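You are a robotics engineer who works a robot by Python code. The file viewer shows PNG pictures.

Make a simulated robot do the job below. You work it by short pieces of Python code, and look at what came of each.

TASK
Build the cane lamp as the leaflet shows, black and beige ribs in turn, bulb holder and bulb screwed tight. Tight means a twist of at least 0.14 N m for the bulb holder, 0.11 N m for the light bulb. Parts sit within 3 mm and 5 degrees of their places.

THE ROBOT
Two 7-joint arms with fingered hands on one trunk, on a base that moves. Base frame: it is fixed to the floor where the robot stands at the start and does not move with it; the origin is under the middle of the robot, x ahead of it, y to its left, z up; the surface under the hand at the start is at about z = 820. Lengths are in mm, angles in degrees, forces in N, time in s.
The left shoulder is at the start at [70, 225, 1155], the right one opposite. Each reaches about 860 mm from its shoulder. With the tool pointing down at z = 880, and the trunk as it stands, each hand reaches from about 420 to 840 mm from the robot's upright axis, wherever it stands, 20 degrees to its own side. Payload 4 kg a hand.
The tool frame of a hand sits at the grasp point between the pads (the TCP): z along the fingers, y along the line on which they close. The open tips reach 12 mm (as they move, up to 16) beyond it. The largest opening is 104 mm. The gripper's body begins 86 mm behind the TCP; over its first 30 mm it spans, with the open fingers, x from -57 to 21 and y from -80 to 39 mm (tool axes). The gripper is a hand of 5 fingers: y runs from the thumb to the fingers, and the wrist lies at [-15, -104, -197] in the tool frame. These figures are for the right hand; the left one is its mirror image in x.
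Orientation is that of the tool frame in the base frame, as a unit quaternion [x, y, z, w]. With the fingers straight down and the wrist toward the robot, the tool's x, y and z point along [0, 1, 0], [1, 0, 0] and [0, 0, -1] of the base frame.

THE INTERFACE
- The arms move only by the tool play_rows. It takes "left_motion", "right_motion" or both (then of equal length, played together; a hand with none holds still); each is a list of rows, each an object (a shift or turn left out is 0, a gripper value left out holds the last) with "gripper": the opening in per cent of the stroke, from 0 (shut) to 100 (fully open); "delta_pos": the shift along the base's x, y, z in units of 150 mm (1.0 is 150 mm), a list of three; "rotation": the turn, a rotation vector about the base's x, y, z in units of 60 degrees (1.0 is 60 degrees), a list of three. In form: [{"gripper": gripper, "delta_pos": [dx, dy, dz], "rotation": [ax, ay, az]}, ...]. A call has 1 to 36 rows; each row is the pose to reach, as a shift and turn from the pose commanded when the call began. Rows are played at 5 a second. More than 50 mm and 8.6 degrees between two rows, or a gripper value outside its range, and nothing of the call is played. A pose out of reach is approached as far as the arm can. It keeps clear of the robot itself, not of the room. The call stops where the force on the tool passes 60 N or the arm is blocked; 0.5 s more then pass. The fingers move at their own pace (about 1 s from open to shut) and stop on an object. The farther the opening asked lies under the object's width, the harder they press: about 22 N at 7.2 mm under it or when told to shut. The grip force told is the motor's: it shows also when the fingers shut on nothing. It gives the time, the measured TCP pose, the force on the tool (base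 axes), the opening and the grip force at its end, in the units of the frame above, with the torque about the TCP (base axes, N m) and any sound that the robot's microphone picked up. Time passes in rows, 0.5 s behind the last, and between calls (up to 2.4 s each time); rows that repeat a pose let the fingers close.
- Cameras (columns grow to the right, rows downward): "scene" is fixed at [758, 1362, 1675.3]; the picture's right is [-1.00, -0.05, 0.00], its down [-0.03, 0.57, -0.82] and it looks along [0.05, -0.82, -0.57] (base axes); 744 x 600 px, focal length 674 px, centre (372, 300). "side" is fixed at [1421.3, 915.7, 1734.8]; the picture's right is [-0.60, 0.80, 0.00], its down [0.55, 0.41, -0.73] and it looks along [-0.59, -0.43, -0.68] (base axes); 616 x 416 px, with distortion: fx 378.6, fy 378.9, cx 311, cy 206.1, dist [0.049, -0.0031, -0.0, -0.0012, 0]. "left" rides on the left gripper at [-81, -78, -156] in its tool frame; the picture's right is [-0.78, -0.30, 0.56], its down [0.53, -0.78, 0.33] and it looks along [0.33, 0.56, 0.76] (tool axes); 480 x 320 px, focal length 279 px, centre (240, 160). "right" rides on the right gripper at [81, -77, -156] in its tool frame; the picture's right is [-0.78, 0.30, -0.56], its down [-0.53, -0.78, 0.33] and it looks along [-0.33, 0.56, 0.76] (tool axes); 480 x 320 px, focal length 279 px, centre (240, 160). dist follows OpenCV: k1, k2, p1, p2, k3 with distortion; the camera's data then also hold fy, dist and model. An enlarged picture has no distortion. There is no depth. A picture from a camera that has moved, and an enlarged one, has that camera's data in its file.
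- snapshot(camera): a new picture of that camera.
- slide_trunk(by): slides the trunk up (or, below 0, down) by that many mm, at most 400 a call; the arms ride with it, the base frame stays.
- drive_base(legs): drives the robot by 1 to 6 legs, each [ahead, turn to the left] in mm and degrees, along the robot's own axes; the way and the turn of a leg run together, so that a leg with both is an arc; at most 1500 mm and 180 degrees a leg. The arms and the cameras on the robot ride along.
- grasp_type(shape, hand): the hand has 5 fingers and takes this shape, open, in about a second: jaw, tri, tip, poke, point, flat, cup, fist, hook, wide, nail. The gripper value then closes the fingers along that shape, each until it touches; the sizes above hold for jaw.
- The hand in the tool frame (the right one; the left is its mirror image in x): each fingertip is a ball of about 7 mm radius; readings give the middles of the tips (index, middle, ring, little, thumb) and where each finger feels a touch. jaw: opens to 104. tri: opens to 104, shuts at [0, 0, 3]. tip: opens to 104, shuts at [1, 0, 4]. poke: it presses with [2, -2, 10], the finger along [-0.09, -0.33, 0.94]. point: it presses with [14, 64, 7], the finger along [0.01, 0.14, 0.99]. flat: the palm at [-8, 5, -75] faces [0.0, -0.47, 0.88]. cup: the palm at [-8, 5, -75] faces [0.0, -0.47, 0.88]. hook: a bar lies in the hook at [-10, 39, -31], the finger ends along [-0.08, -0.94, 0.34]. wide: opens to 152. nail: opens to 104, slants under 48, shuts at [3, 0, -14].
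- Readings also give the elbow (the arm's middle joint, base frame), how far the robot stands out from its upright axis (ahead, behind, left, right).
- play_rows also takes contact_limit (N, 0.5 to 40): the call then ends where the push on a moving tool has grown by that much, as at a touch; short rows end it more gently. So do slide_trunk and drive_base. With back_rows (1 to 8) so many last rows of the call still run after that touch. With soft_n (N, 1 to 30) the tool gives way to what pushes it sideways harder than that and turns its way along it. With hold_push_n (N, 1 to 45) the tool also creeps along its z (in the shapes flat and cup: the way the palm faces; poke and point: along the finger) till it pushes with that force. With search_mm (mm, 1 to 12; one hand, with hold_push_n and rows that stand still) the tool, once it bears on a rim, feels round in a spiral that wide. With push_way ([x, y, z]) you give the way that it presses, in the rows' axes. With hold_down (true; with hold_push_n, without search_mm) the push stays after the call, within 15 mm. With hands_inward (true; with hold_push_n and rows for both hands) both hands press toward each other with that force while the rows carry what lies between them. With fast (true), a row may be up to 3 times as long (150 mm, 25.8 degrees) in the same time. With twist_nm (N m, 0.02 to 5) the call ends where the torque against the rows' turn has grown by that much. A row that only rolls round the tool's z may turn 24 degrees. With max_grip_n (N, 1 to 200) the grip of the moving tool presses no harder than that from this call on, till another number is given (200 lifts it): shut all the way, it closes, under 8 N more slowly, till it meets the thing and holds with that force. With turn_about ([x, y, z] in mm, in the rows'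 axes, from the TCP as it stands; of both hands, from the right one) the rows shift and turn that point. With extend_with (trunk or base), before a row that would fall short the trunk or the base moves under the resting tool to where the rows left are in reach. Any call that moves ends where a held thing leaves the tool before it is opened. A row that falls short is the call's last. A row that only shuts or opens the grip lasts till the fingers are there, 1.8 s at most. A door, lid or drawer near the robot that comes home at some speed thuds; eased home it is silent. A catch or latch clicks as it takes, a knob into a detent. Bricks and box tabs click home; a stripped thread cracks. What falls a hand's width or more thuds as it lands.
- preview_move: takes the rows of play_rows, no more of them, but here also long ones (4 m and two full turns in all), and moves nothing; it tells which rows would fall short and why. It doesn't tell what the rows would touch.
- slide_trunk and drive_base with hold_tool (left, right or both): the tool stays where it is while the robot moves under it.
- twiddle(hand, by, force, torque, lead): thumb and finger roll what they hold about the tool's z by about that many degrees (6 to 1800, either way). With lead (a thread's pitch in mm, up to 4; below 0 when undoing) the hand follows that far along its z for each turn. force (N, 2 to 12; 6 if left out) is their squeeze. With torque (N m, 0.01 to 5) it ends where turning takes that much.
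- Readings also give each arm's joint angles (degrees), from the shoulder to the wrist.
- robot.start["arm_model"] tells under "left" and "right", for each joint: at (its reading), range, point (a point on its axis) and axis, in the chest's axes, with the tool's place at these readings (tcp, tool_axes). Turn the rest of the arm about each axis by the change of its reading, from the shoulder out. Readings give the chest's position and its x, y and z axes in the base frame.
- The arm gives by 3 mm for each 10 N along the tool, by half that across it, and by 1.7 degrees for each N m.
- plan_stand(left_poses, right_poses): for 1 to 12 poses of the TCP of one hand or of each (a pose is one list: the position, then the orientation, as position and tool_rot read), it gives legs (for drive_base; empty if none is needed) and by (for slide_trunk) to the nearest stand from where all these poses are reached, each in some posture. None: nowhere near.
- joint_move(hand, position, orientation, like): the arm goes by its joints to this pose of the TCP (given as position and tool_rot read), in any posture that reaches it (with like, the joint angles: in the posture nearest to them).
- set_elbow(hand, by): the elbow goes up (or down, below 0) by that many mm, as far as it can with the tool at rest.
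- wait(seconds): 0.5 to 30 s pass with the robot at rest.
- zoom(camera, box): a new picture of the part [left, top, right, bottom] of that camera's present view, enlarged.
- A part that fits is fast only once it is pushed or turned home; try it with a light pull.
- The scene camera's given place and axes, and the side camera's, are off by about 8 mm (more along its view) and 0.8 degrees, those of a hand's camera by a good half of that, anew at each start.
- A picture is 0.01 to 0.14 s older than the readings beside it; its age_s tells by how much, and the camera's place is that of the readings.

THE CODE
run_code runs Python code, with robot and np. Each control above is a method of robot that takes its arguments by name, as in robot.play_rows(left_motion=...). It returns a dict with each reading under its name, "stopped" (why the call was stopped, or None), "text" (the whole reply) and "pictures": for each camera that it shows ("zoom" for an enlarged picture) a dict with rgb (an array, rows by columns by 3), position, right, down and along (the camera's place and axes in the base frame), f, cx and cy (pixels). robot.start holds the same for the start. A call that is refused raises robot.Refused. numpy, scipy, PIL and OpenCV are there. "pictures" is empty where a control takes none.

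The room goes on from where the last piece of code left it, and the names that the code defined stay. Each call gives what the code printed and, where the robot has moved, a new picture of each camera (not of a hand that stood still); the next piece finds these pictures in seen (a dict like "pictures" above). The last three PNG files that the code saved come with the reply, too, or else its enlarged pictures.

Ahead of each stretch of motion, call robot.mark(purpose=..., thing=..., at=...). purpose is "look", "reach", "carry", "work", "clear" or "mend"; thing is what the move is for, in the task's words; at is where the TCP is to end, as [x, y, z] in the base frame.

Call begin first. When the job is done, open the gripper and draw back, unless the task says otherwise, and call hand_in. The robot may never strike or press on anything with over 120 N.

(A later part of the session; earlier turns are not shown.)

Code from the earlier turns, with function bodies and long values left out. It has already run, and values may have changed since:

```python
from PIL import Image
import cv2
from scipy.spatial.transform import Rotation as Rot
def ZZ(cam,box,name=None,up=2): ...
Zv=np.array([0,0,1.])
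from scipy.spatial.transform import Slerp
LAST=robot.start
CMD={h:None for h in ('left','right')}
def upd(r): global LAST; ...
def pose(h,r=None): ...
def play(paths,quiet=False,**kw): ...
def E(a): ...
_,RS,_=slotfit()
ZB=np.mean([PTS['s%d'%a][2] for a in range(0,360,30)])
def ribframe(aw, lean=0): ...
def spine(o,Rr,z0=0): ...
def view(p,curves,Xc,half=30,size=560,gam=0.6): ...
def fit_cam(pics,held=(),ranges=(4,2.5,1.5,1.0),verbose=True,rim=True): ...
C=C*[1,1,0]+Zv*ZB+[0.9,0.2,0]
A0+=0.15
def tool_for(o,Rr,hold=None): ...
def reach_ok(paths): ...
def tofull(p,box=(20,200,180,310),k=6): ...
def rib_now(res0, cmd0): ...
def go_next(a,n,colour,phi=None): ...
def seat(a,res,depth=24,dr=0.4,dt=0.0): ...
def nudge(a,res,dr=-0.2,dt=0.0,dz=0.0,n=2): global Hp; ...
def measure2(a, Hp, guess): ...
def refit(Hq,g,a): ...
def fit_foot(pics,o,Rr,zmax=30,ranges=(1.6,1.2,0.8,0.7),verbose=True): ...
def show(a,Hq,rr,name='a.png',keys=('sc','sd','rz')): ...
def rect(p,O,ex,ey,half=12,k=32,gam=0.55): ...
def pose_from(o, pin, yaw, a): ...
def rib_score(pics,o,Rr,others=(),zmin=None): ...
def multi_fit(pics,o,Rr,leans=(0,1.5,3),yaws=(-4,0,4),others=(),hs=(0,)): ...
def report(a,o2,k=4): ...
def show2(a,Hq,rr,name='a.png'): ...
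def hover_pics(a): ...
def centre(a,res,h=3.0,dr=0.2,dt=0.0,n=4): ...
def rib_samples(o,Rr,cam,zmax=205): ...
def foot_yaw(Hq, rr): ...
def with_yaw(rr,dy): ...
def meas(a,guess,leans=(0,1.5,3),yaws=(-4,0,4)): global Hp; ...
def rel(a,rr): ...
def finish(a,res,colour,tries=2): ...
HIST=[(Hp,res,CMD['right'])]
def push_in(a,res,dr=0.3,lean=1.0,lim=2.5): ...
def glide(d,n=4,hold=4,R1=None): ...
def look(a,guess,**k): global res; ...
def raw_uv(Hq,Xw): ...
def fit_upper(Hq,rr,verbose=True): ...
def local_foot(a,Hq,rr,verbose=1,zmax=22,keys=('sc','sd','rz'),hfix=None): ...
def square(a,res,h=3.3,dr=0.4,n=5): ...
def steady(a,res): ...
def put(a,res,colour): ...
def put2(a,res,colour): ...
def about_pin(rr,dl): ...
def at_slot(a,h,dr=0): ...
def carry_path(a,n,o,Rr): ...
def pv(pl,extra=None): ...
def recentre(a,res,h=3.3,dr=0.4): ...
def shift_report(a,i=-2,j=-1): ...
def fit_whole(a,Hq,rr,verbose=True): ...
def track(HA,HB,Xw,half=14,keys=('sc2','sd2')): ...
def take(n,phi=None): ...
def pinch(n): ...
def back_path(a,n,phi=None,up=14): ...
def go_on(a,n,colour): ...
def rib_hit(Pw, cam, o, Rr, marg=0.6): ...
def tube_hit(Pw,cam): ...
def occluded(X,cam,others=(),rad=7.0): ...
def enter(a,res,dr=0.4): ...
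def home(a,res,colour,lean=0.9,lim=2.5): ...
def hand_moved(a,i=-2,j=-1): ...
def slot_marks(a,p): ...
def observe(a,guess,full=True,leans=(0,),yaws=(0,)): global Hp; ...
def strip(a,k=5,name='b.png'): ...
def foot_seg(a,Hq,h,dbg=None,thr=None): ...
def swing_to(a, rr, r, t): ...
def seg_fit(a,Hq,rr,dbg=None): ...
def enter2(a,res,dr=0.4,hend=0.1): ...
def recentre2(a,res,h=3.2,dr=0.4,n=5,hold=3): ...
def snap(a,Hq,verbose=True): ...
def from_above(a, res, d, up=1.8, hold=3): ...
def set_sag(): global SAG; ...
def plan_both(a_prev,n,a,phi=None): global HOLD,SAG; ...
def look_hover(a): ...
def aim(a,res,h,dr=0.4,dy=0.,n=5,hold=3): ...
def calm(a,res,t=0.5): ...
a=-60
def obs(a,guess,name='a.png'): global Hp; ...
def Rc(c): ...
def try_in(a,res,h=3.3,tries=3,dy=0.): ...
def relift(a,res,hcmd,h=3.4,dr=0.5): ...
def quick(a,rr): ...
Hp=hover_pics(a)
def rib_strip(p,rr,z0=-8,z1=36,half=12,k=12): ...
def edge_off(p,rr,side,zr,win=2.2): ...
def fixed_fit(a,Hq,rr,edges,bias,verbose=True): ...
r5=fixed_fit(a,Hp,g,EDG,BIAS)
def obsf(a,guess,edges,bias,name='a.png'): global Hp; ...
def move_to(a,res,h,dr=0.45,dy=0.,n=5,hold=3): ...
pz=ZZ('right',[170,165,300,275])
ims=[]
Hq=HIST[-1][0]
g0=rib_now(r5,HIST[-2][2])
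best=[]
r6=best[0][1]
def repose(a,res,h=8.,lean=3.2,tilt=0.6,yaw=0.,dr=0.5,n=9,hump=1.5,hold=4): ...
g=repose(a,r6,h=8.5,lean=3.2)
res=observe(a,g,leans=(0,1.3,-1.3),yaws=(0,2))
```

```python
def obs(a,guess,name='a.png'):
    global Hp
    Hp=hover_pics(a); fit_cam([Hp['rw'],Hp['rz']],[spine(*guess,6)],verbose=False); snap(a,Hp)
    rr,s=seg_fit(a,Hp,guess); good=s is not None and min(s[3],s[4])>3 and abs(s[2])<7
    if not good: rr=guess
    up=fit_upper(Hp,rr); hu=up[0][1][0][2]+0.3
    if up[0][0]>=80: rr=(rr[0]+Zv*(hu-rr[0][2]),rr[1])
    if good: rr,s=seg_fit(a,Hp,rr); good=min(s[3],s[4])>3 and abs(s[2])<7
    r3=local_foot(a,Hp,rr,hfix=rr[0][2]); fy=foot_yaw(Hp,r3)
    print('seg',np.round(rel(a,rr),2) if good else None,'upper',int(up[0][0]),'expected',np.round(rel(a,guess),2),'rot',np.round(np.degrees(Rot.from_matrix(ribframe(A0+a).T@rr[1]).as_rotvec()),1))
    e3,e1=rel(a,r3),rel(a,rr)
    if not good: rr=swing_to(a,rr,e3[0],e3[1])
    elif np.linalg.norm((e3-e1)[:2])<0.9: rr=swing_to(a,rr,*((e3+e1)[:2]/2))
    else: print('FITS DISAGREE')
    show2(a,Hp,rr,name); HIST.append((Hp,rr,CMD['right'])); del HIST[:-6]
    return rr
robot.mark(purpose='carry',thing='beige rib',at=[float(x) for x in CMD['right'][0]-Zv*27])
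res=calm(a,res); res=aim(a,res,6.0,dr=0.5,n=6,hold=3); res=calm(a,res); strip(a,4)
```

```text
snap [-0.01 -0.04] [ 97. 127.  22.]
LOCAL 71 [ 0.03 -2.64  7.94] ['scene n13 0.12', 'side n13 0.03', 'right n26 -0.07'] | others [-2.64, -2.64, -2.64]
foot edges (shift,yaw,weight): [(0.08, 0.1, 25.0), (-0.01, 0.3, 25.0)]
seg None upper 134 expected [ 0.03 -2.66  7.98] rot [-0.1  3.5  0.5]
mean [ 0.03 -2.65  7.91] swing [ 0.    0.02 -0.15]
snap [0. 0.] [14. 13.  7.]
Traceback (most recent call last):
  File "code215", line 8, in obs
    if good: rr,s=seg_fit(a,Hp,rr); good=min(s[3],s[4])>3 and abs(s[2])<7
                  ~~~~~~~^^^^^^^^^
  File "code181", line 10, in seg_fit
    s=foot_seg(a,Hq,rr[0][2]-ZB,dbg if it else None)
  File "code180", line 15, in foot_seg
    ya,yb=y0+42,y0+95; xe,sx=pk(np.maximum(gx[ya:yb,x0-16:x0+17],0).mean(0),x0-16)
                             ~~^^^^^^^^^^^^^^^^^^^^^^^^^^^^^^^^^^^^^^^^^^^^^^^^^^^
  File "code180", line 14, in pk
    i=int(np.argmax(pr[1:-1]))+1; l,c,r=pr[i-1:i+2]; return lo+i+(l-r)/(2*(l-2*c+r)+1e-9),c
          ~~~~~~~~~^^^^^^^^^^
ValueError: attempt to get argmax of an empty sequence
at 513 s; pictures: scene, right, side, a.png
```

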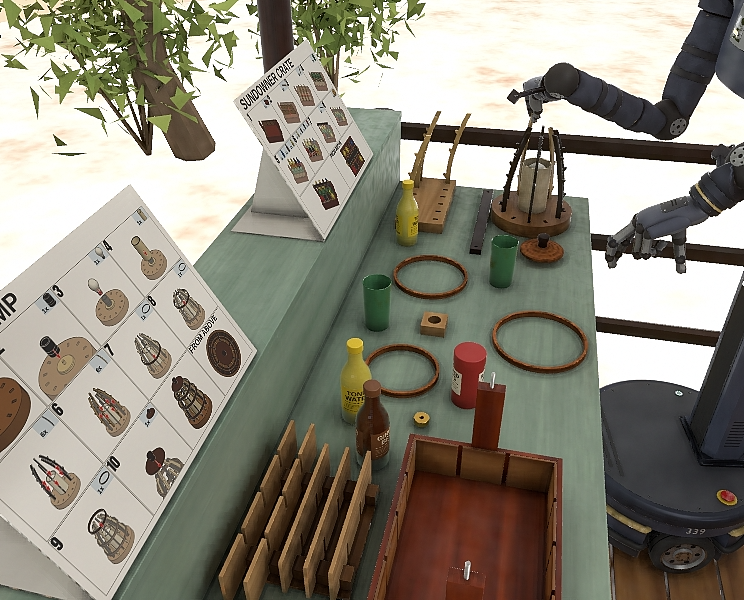

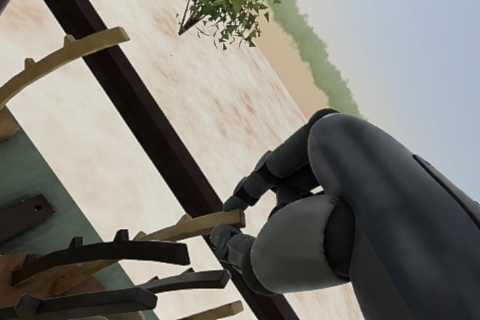

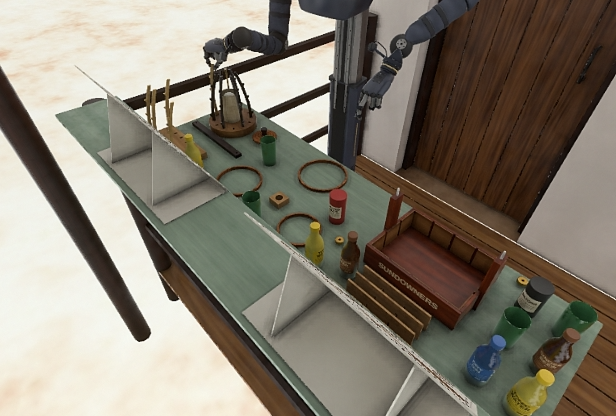

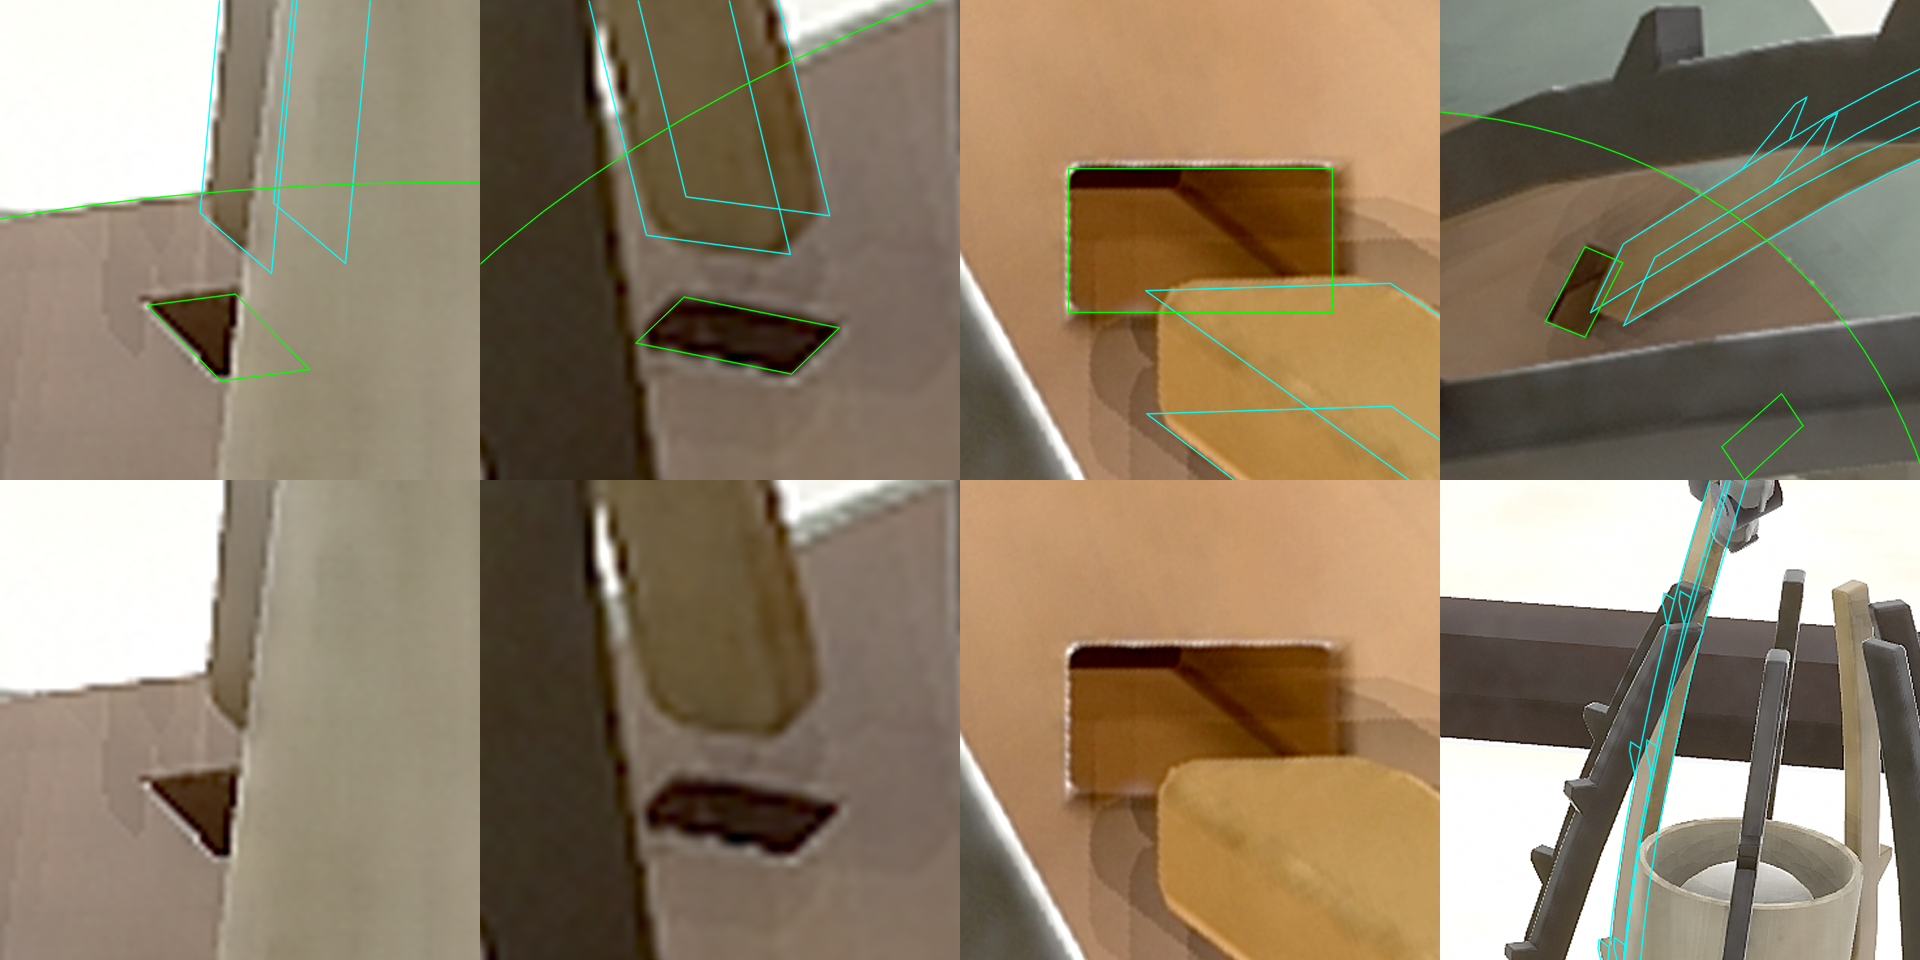

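```python
g0=rib_now(HIST[-1][1],HIST[-1][2]); best=[]
for r_,t_ in ((0,0),(-8,0),(-8,4),(-14,2),(0,5)):
    g=swing_to(a,g0,r_,t_); o2=multi_fit([Hp[k] for k in ('sc','sd','rw','rz','sc2','sd2')],*g,(0,),(0,)); report(a,o2,1); best.append(o2[0])
best.sort(key=lambda x:-x[0]); r6=best[0][1]; show2(a,Hp,r6); HIST.append((Hp,r6,CMD['right']))
print(LAST['text'][LAST['text'].find('right_position'):][:500])
```

```text
354 [-7.47  2.92  5.75] [ 0.57  5.47 -0.56]
354 [-7.47  2.92  5.75] [ 0.56  5.47 -0.55]
352 [-7.47  2.91  5.73] [ 0.56  5.48 -0.46]
354 [-7.48  2.93  5.76] [ 0.57  5.47 -0.61]
350 [-7.61  3.27  6.22] [ 0.89  5.66 -0.75]
right_position: [446.4, -300.0, 1083.7]
right_tool_rot: [0.966, 0.127, -0.091, 0.206]
right_wrist_force: [-0.7, 0.2, -0.7]
right_mean force: [0.12, 0.02, -0.14]
right_moment: [-0.02, -0.01, -0.03]
right_grip_width: 7.2
right_grasp_force: 5.8
right_shape: tip
right_fingertips: [[1.5, 9.8, 3.3], [-7.7, -3.1, -59.2], [-25.4, -4.2, -66.2], [-37.6, -4.9, -69.8], [1.2, -11.9, 2.4]]
right_touch: [[0.5, 6.2, 3.8], -, -, -, [1.2, -5.5, 3.0]]
right_joint angles: [10.7, -1.8, -15.5, 104.7, -65.2, -111.6, 5
at 513 s; pictures: a.png
```

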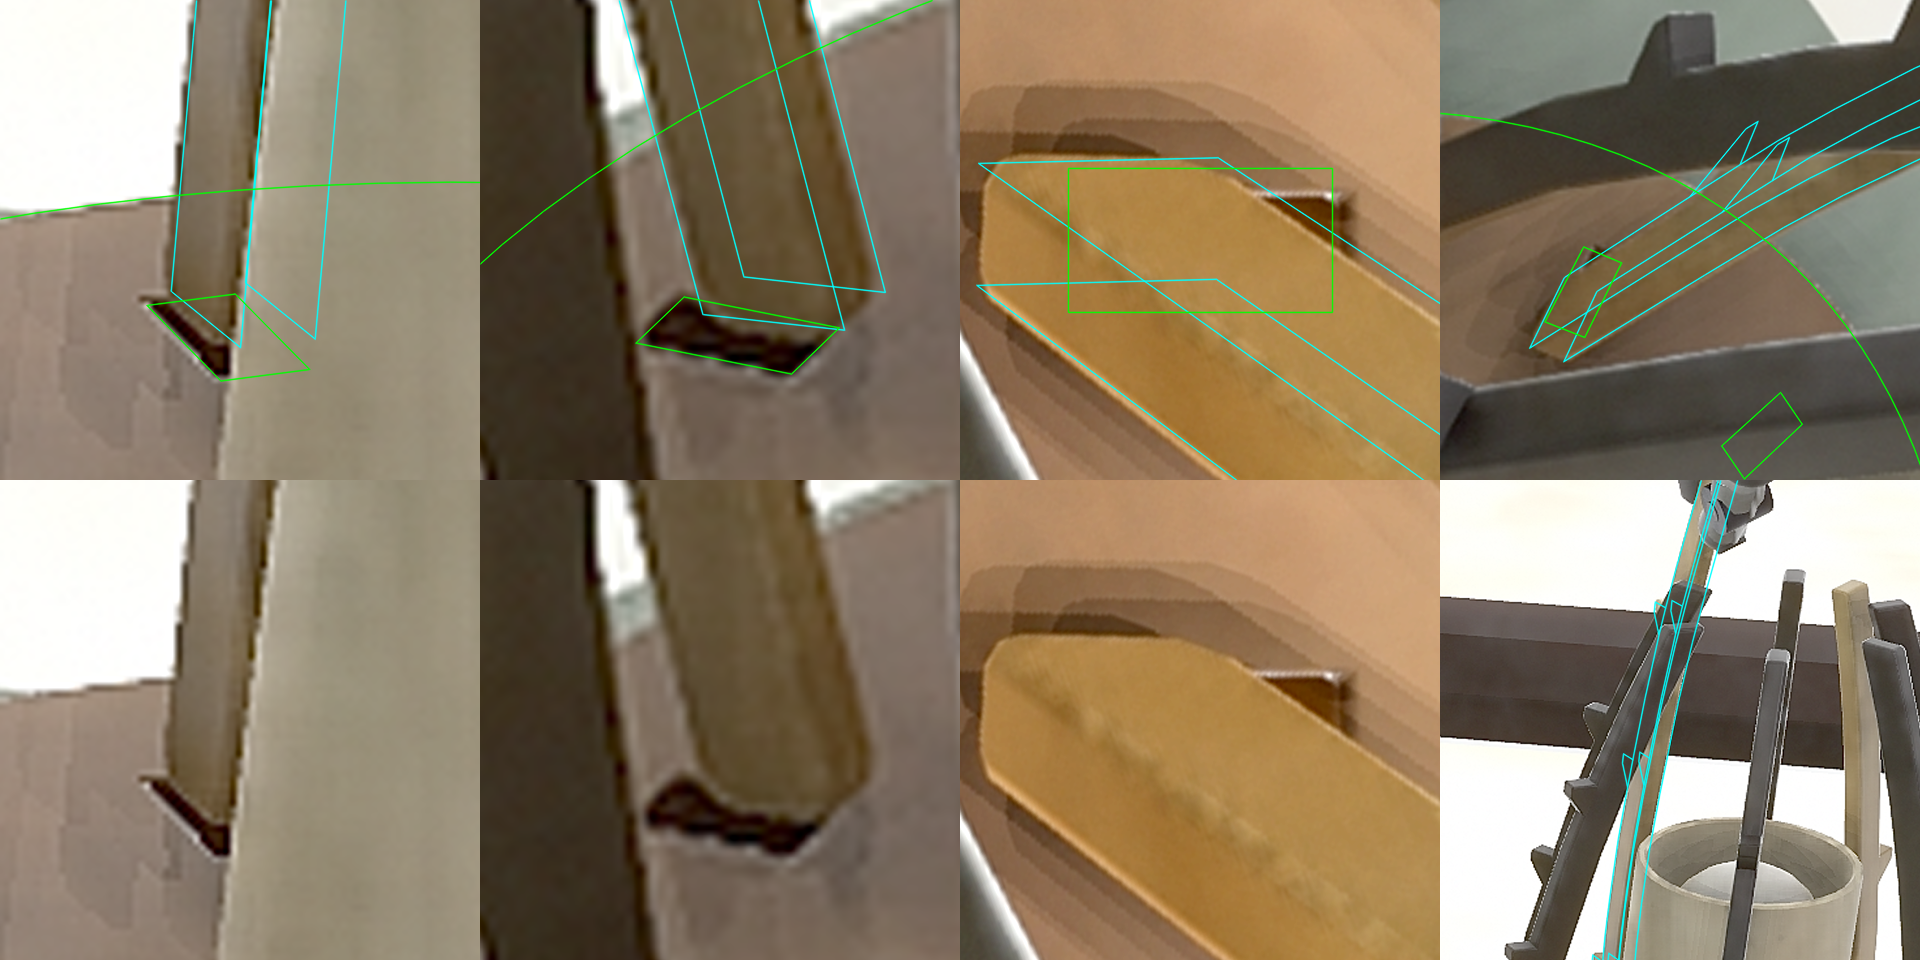

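```python
_fs=foot_seg
def seg_fit(a,Hq,rr,dbg=None):
    r0=rr
    try:
        for it in range(2):
            s=foot_seg(a,Hq,rr[0][2]-ZB,dbg if it else None)
            if s is None: return r0,None
            rr=swing_to(a,rr,s[0]+5.45,s[1]-3.45)
    except Exception: return r0,None
    return rr,s
def changed(HA,HB):
    g=lambda p:cv2.GaussianBlur(p['rgb'].astype(np.float32).mean(2),(0,0),2)
    return [int(np.percentile(np.abs(g(HA[k])-g(HB[k])),99.7)) for k in ('sc','sd','sc2')]
prev=Hp
for i in range(4):
    r=upd(robot.wait(seconds=2.0)); Hq=hover_pics(a); print(r['time'],changed(prev,Hq)); prev=Hq
res=observe(a,r6,leans=(0,),yaws=(0,))
```

```text
515.4 [30, 9, 40]
517.4 [65, 50, 65]
519.4 [1, 0, 1]
521.4 [0, 0, 1]
base [ 428.75 -249.99  853.32] -12.441932188038955 moved [0.05 0.01 0.05] res 0.14 [53, 77]
cam [ 0.3  -0.22  0.27  0.06  0.18 -0.  ] res 0.08 [7, 3]
snap [0. 0.] [20. 15. 13.]
415 [-3.65  2.51  6.32] [ 0.55  4.64 -0.53]
upper [(122, 6.16), (121, 6.2), (119, 6.14)] expected 5.75
LOCAL 83 [-3.71  2.65  6.46] ['scene n13 -0.00', 'side n14 -0.09', 'right n26 -0.06'] | others [2.65, 2.65, 2.65]
foot edges (shift,yaw,weight): [(-0.08, -0.2, 25.0), (-0.09, 1.0, 25.0)]
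rot [ 0.57  4.64 -0.71]
at 521 s; pictures: scene, side, a.png
```

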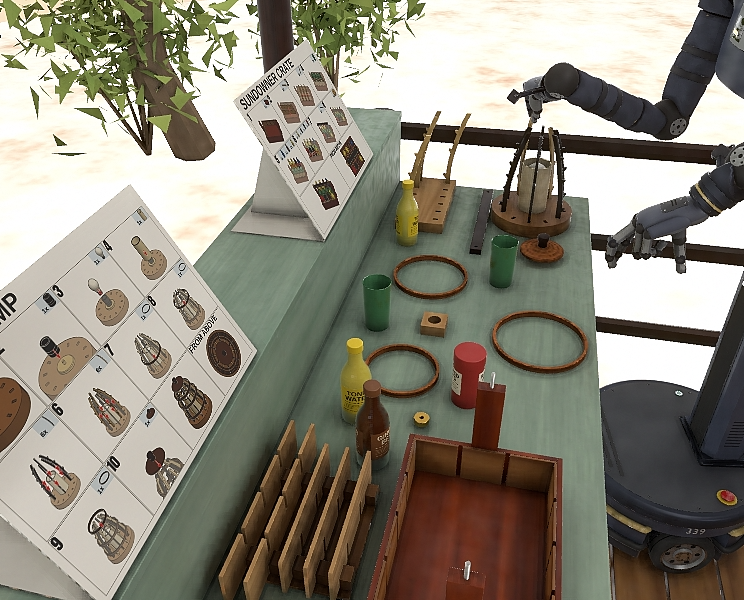

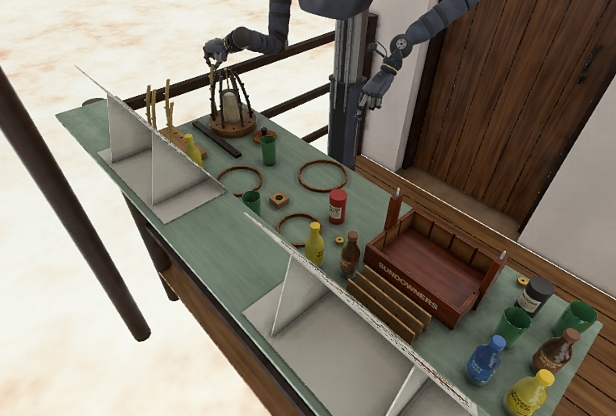

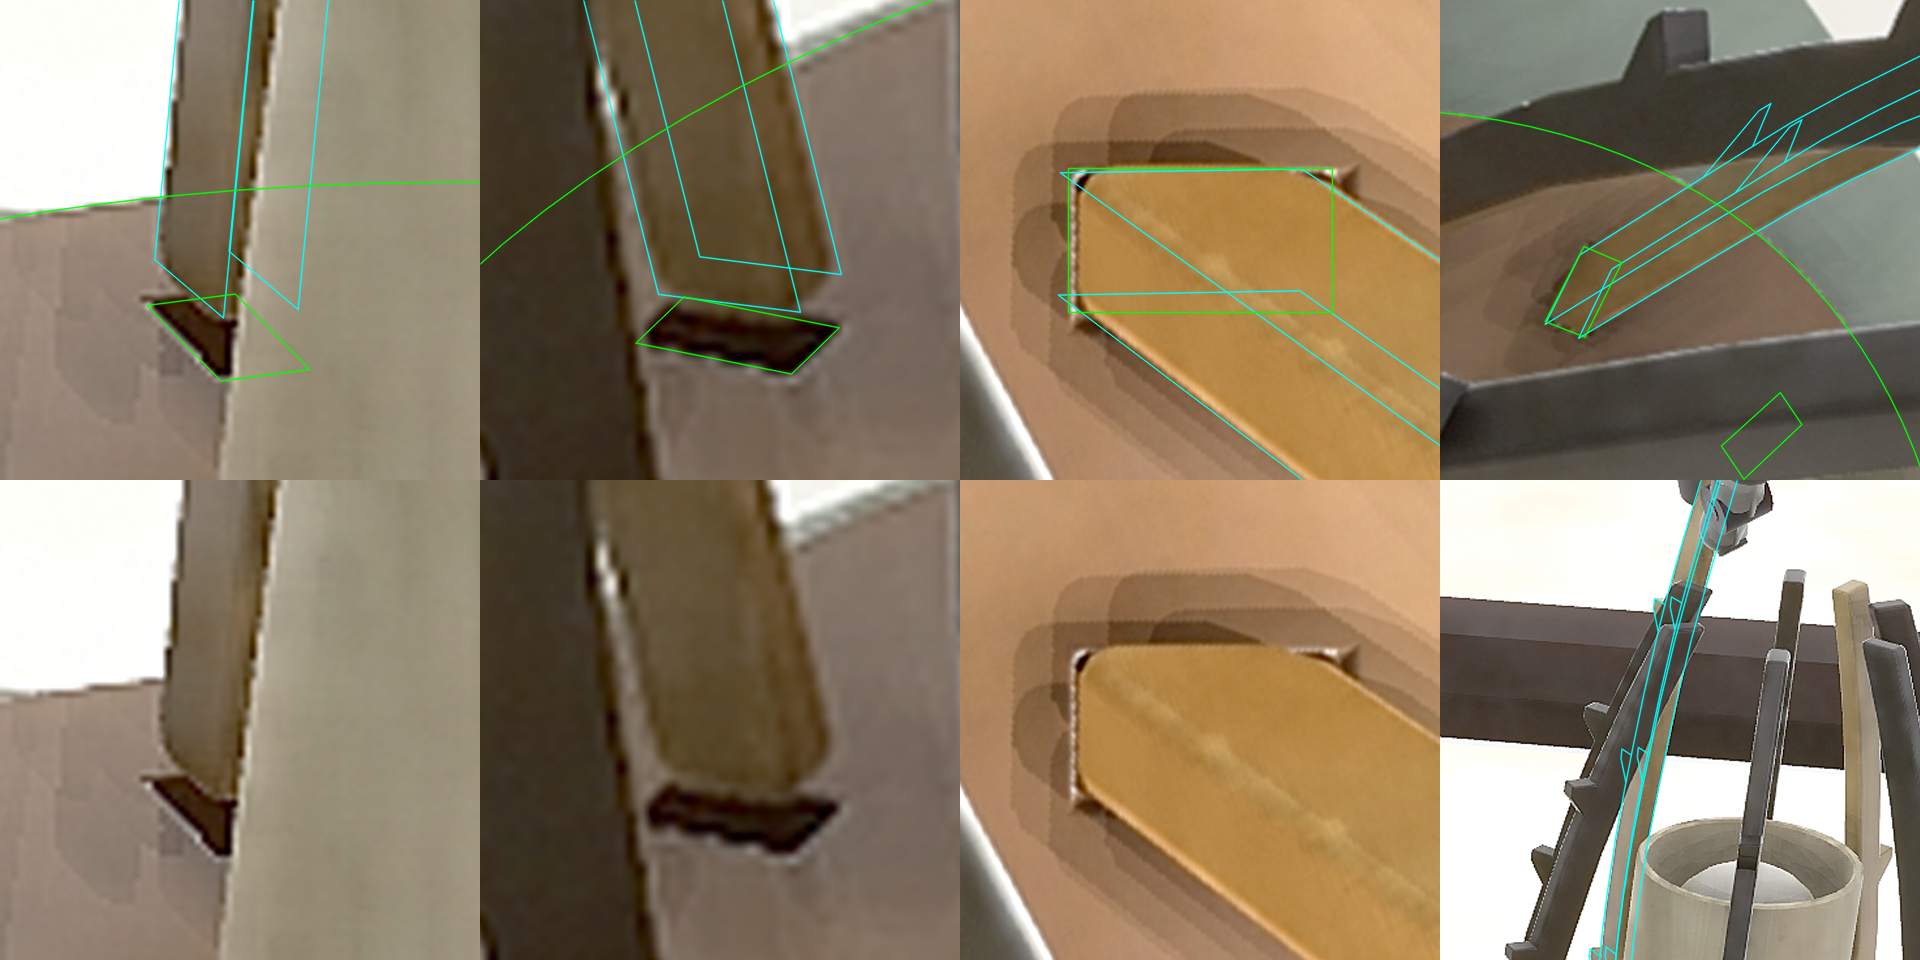

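```python
import time
def robust(a,guess,name='a.png'):
    global Hp
    Hp=hover_pics(a); fit_cam([Hp['rw'],Hp['rz']],[spine(*guess,6)],verbose=False); e=rel(a,guess); best=[]
    ks=('sc','sd','rw','rz','sc2','sd2')
    for d in ((0,0),(-5,1),(5,-1),(0,3.5),(0,-3.5),(-11,0),(11,0)):
        o2=multi_fit([Hp[k] for k in ks],*swing_to(a,guess,e[0]+d[0],e[1]+d[1]),(0,),(0,)); best.append(o2[0])
    best.sort(key=lambda x:-x[0]); e2=rel(a,best[0][1]); rr=swing_to(a,guess,e2[0],e2[1]); jumped=np.hypot(*(e2-e)[:2])>1.6
    if jumped: fit_cam([Hp['rw'],Hp['rz']],[spine(*rr,6)],verbose=False)
    snap(a,Hp)
    up=fit_upper(Hp,rr)
    if up[0][0]>=80: rr=(rr[0]+Zv*(up[0][1][0][2]+0.3-rr[0][2]),rr[1])
    r3=local_foot(a,Hp,rr,hfix=rr[0][2]); e3=rel(a,r3); fy=foot_yaw(Hp,r3)
    print('whole',int(best[0][0]),np.round(e2,2),'expected',np.round(e,2),'JUMPED' if jumped else '','rot',np.round(np.degrees(Rot.from_matrix(ribframe(A0+a).T@rr[1]).as_rotvec()),1))
    sure=np.hypot(*(e3-e2)[:2])<1.0
    if not sure: print('FITS DISAGREE')
    else: rr=swing_to(a,rr,e3[0],e3[1])
    show2(a,Hp,rr,name); HIST.append((Hp,rr,CMD['right'])); del HIST[:-6]
    return rr,sure
def dip(a,res,dr=0.45):
    cmd0=CMD['right']; p,R=cmd0; e=rel(a,res); d=ribframe(A0+a)@np.array([dr-e[0],-e[1],0]); h0=e[2]
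    robot.mark(purpose='carry',thing='beige rib',at=[float(x) for x in p-Zv*(h0+18.5)])
    hs=[h0-0.3*(h0-3.0),min(h0-0.6,3.0),1.6,0.3] if h0<5.4 else [h0-0.7,(h0+3)/2-0.3,3.0,1.6,0.3]
    us=[0.55,1,1,1] if h0<5.4 else [0.35,0.85,1,1,1]
    r=play({'right':[(p+d*u+Zv*(h-h0),R,None) for u,h in zip(us,hs)]},quiet=True); print('F',r['right_wrist_force'])
    return robust(a,rib_now(res,cmd0))
def brisk(a,res,tries=3,h=4.6,dy=0.,sure=True):
    for i in range(tries+1):
        e=rel(a,res)
        if not sure: break
        if e[2]<6.6 and abs(e[1])<0.8 and abs(e[0]-0.45)<1.2 and dy==0:
            res,sure=dip(a,res); return res,sure and rel(a,res)[2]<1.4
        if i==tries: break
        res,sure=robust(a,move_to(a,res,h,dy=dy,n=5 if np.hypot(e[0],e[1])>2.5 or dy else 3,hold=0)); dy=0.
    return res,False
t0=time.time(); res,ok=brisk(a,swing_to(a,res,-3.8,2.75),tries=2); print(ok,time.time()-t0); strip(a,4)
```

```text
snap [-0.02 -0.1 ] [ 72. 126.  23.]
LOCAL 73 [-1.83 -1.27  5.03] ['scene n13 0.05', 'side n19 -0.01', 'right n26 -0.10'] | others [-1.29, -1.27, -1.35]
foot edges (shift,yaw,weight): [(0.02, 2.3, 25.0), (0.04, 2.9, 25.0)]
whole 435 [-1.69 -1.59  4.85] expected [ 0.45 -0.    4.6 ] JUMPED rot [ 0.2  5.2 -0.8]
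snap [ 0.01 -0.09] [ 77. 116.  24.]
LOCAL 70 [ 0.26 -1.99  3.63] ['scene n13 -0.00', 'side n13 0.11', 'right n26 -0.08'] | others [-1.99, -1.99, -1.99]
foot edges (shift,yaw,weight): [(0.03, 1.7, 25.0), (-0.01, 1.7, 25.0)]
whole 423 [ 0.08 -2.09  3.84] expected [ 0.45 -0.    4.6 ] JUMPED rot [-0.3  5.3 -0.8]
False 116.76965308189392
at 524 s; pictures: scene, right, side, a.png, b.png
```

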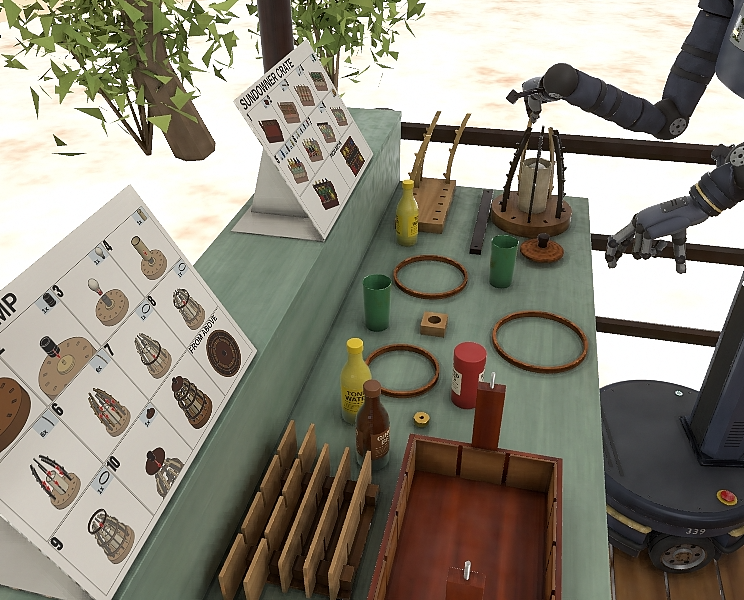

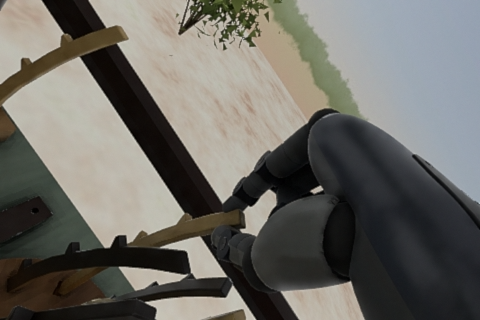

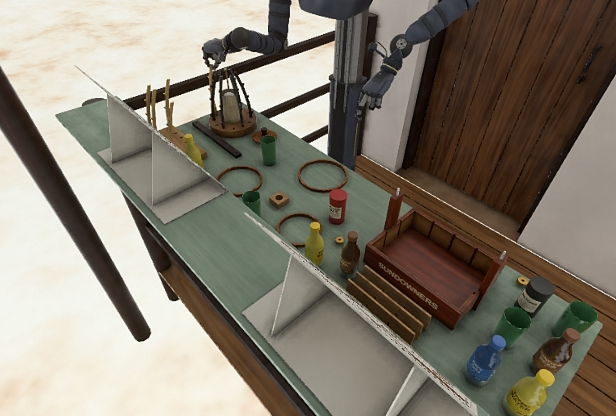

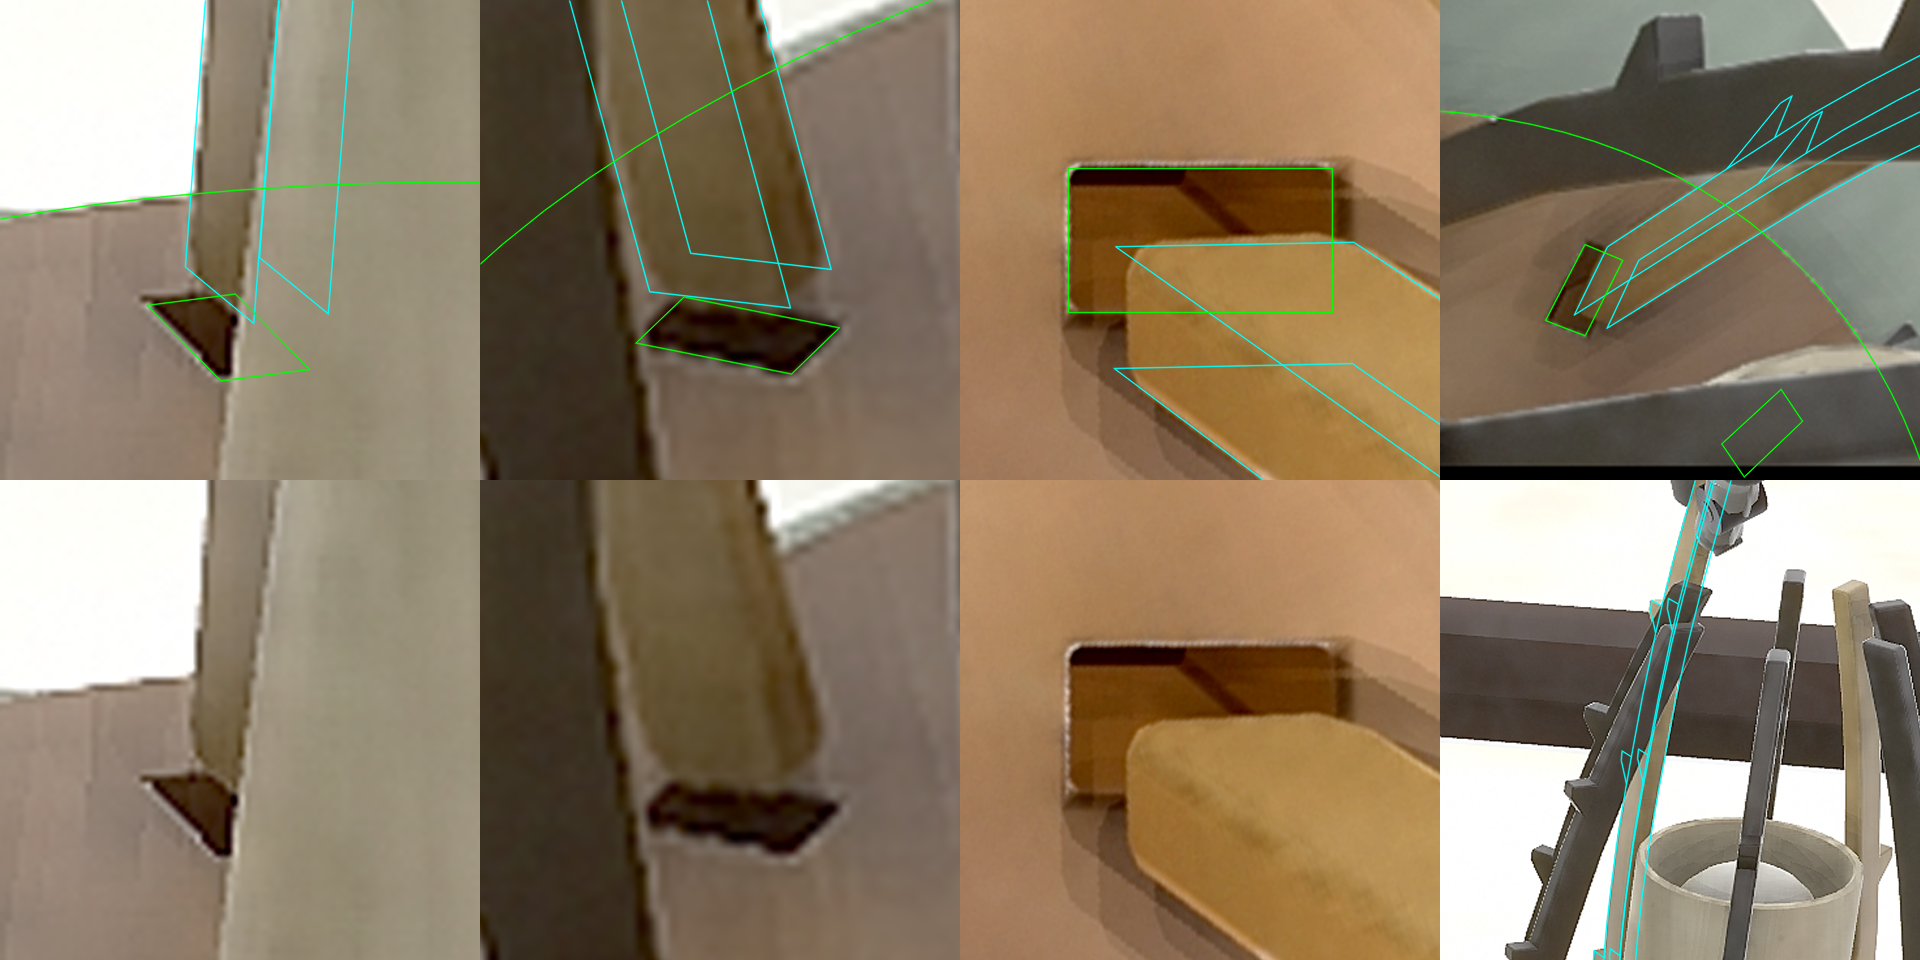

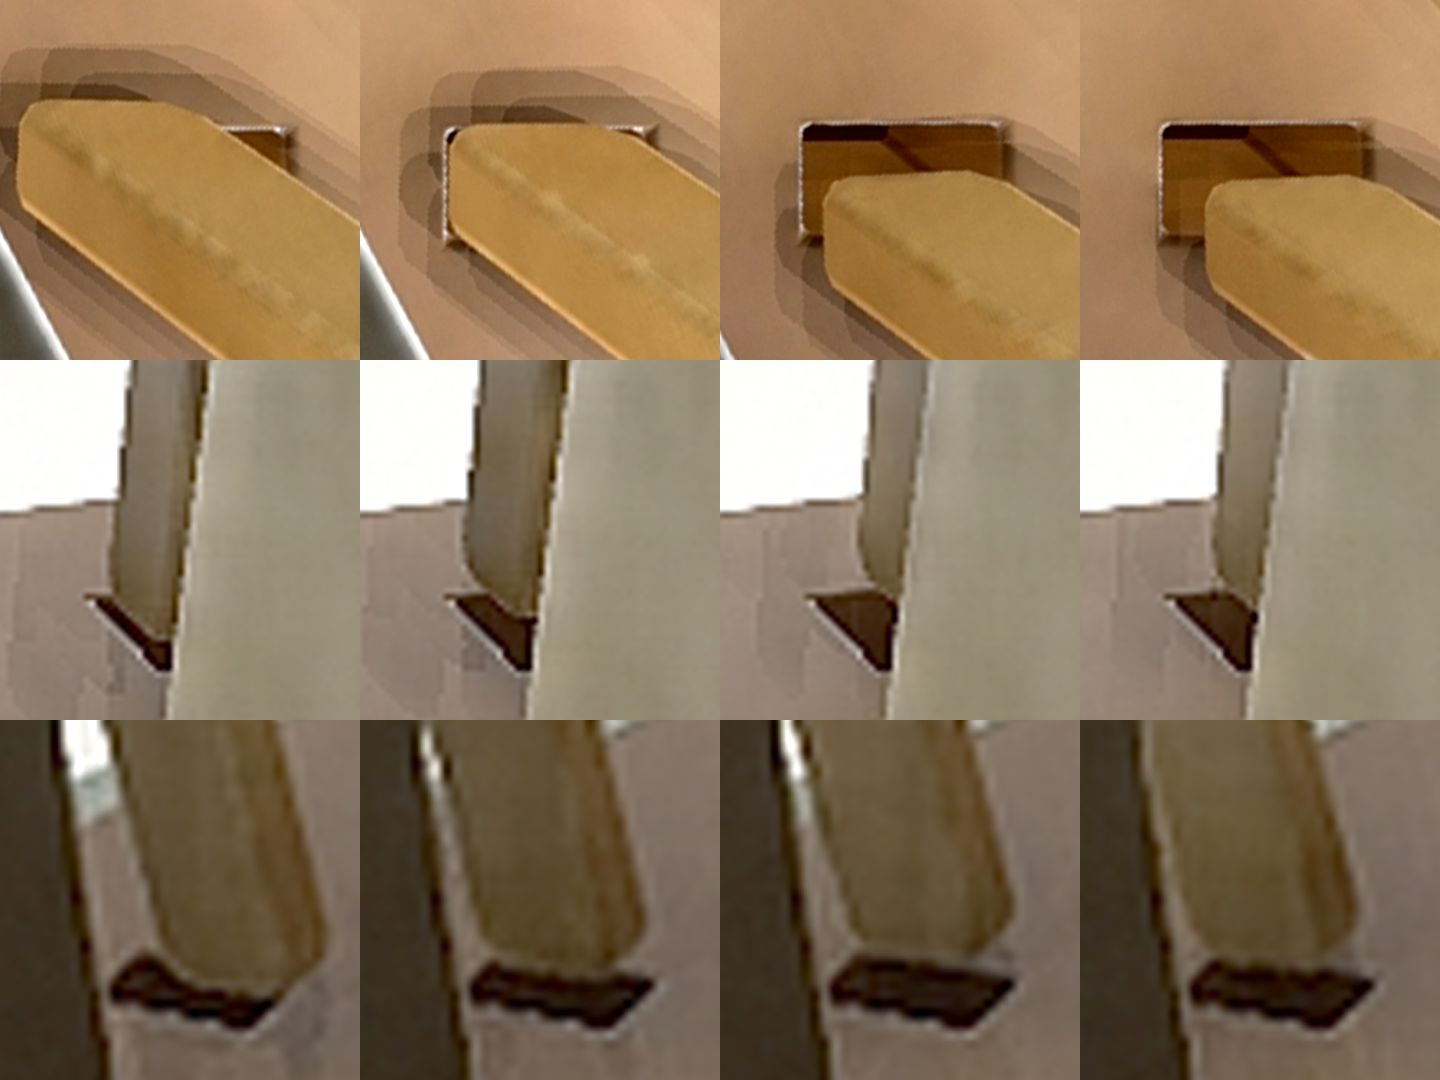

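```python
import io,contextlib,re
def lf(a,Hq,rr):
    b=io.StringIO()
    with contextlib.redirect_stdout(b): r3=local_foot(a,Hq,rr,hfix=rr[0][2])
    m=re.search(r'LOCAL (\d+)',b.getvalue()); return (int(m.group(1)) if m else 0),r3
def see(a,guess,name='a.png',need=58):
    global Hp
    Hp=hover_pics(a); fit_cam([Hp['rw'],Hp['rz']],[spine(*guess,6)],verbose=False); snap(a,Hp,False); e=rel(a,guess)
    c=[lf(a,Hp,guess)]; rs,s=seg_fit(a,Hp,guess)
    if s is not None and np.hypot(*(rel(a,rs)-rel(a,c[0][1]))[:2])>0.7: c.append(lf(a,Hp,rs))
    c.sort(key=lambda x:-x[0])
    if c[0][0]<need:
        ks=('sc','sd','rw','rz','sc2','sd2'); best=[multi_fit([Hp[k] for k in ks],*swing_to(a,guess,e[0]+d[0],e[1]+d[1]),(0,),(0,))[0] for d in ((0,0),(-7,1),(7,-1))]
        best.sort(key=lambda x:-x[0]); e2=rel(a,best[0][1]); rr=swing_to(a,guess,e2[0],e2[1])
        fit_cam([Hp['rw'],Hp['rz']],[spine(*rr,6)],verbose=False); snap(a,Hp,False); c=[lf(a,Hp,rr)]; print('  whole fit',int(best[0][0]),np.round(e2,2))
    e3=rel(a,c[0][1]); rr=swing_to(a,guess,e3[0],e3[1]); up=fit_upper(Hp,rr)
    if up[0][0]>=80: rr=(rr[0]+Zv*(up[0][1][0][2]+0.3-rr[0][2]),rr[1])
    sc,r3=lf(a,Hp,rr); e3=rel(a,r3); rr=swing_to(a,rr,e3[0],e3[1])
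    with contextlib.redirect_stdout(io.StringIO()): fy=foot_yaw(Hp,r3)
    v=np.degrees(Rot.from_matrix(ribframe(A0+a).T@rr[1]).as_rotvec())
    print('t%.1f'%LAST['time'],'foot',np.round(rel(a,rr),2),'score',sc,int(up[0][0]),'expected',np.round(e,2),'rot',np.round(v,1),'yaw by edge',np.round(v[2]+fy[0][1],1) if fy else None)
    show2(a,Hp,rr,name); HIST.append((Hp,rr,CMD['right'])); del HIST[:-6]
    return rr,sc>=need-6
def dip(a,res):
    cmd0=CMD['right']; p,R=cmd0; e=rel(a,res); h0=e[2]
    robot.mark(purpose='carry',thing='beige rib',at=[float(x) for x in p-Zv*(h0+18.5)])
    hs=[0.9,0.3] if h0<3.7 else [(h0+0.9)/2,0.9,0.3]
    r=play({'right':[(p+Zv*(h-h0),R,None) for h in hs]},quiet=True); print('dip F',r['right_wrist_force'])
    return see(a,rib_now(res,cmd0))
def patient(a,res,moves=3,h=3.1,looks=10,tol=0.33):
    last=res; moved=0
    for i in range(looks):
        upd(robot.wait(seconds=0.55)); res,sure=see(a,last)
        if not sure: return res,False
        e=rel(a,res); still=np.hypot(*(e-rel(a,last))[:2])<0.3; m=(e+rel(a,last))/2; last=res
        if not still: continue
        if e[2]<4.7 and abs(m[1])<tol and abs(e[1])<tol+0.05 and -0.25<e[0]<1.1:
            res,sure=dip(a,res); return res,sure and rel(a,res)[2]<1.4
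        if moved==moves: break
        res=swing_to(a,res,m[0],m[1]); moved+=1
        last,sure=see(a,move_to(a,res,h,dr=0.45 if abs(m[0]-0.45)>0.45 else m[0],n=5 if np.hypot(m[0],m[1])>1.5 else 3,hold=0))
        if not sure: return last,False
    return res,False
t0=time.time(); res=with_yaw(res,1.4); res,ok=patient(a,res,moves=2,looks=6); print(ok,time.time()-t0); strip(a,5)
```

```text
t524.1 foot [ 0.04 -1.72  3.57] score 73 124 expected [ 0.26 -1.99  3.5 ] rot [-0.4  5.4  0.6] yaw by edge 1.2
t524.7 foot [2.08 1.24 3.67] score 77 117 expected [ 0.04 -1.72  3.57] rot [0.4 4.8 0.7] yaw by edge -1.9
t525.3 foot [1.96 1.63 3.72] score 69 117 expected [2.08 1.24 3.67] rot [0.5 4.9 0.7] yaw by edge -1.7
t525.9 foot [1.94 1.08 3.68] score 81 119 expected [1.96 1.63 3.72] rot [0.4 4.9 0.7] yaw by edge -0.1
t526.5 foot [1.91 1.08 3.77] score 80 119 expected [1.94 1.08 3.68] rot [0.4 4.9 0.7] yaw by edge -0.1
t527.6 foot [ 1.41 -0.16  4.17] score 81 119 expected [ 0.45 -0.    3.1 ] rot [0.3 4.6 0.7] yaw by edge -0.4
t528.2 foot [ 1.3  -0.2   4.07] score 80 120 expected [ 1.41 -0.16  4.17] rot [0.3 4.6 0.7] yaw by edge -0.5
t529.2 foot [-0.17 -0.58  2.67] score 77 125 expected [ 0.45 -0.    3.1 ] rot [0.2 4.8 0.7] yaw by edge -0.5
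False 143.8086678981781
at 529 s; pictures: scene, side, a.png, b.png
```

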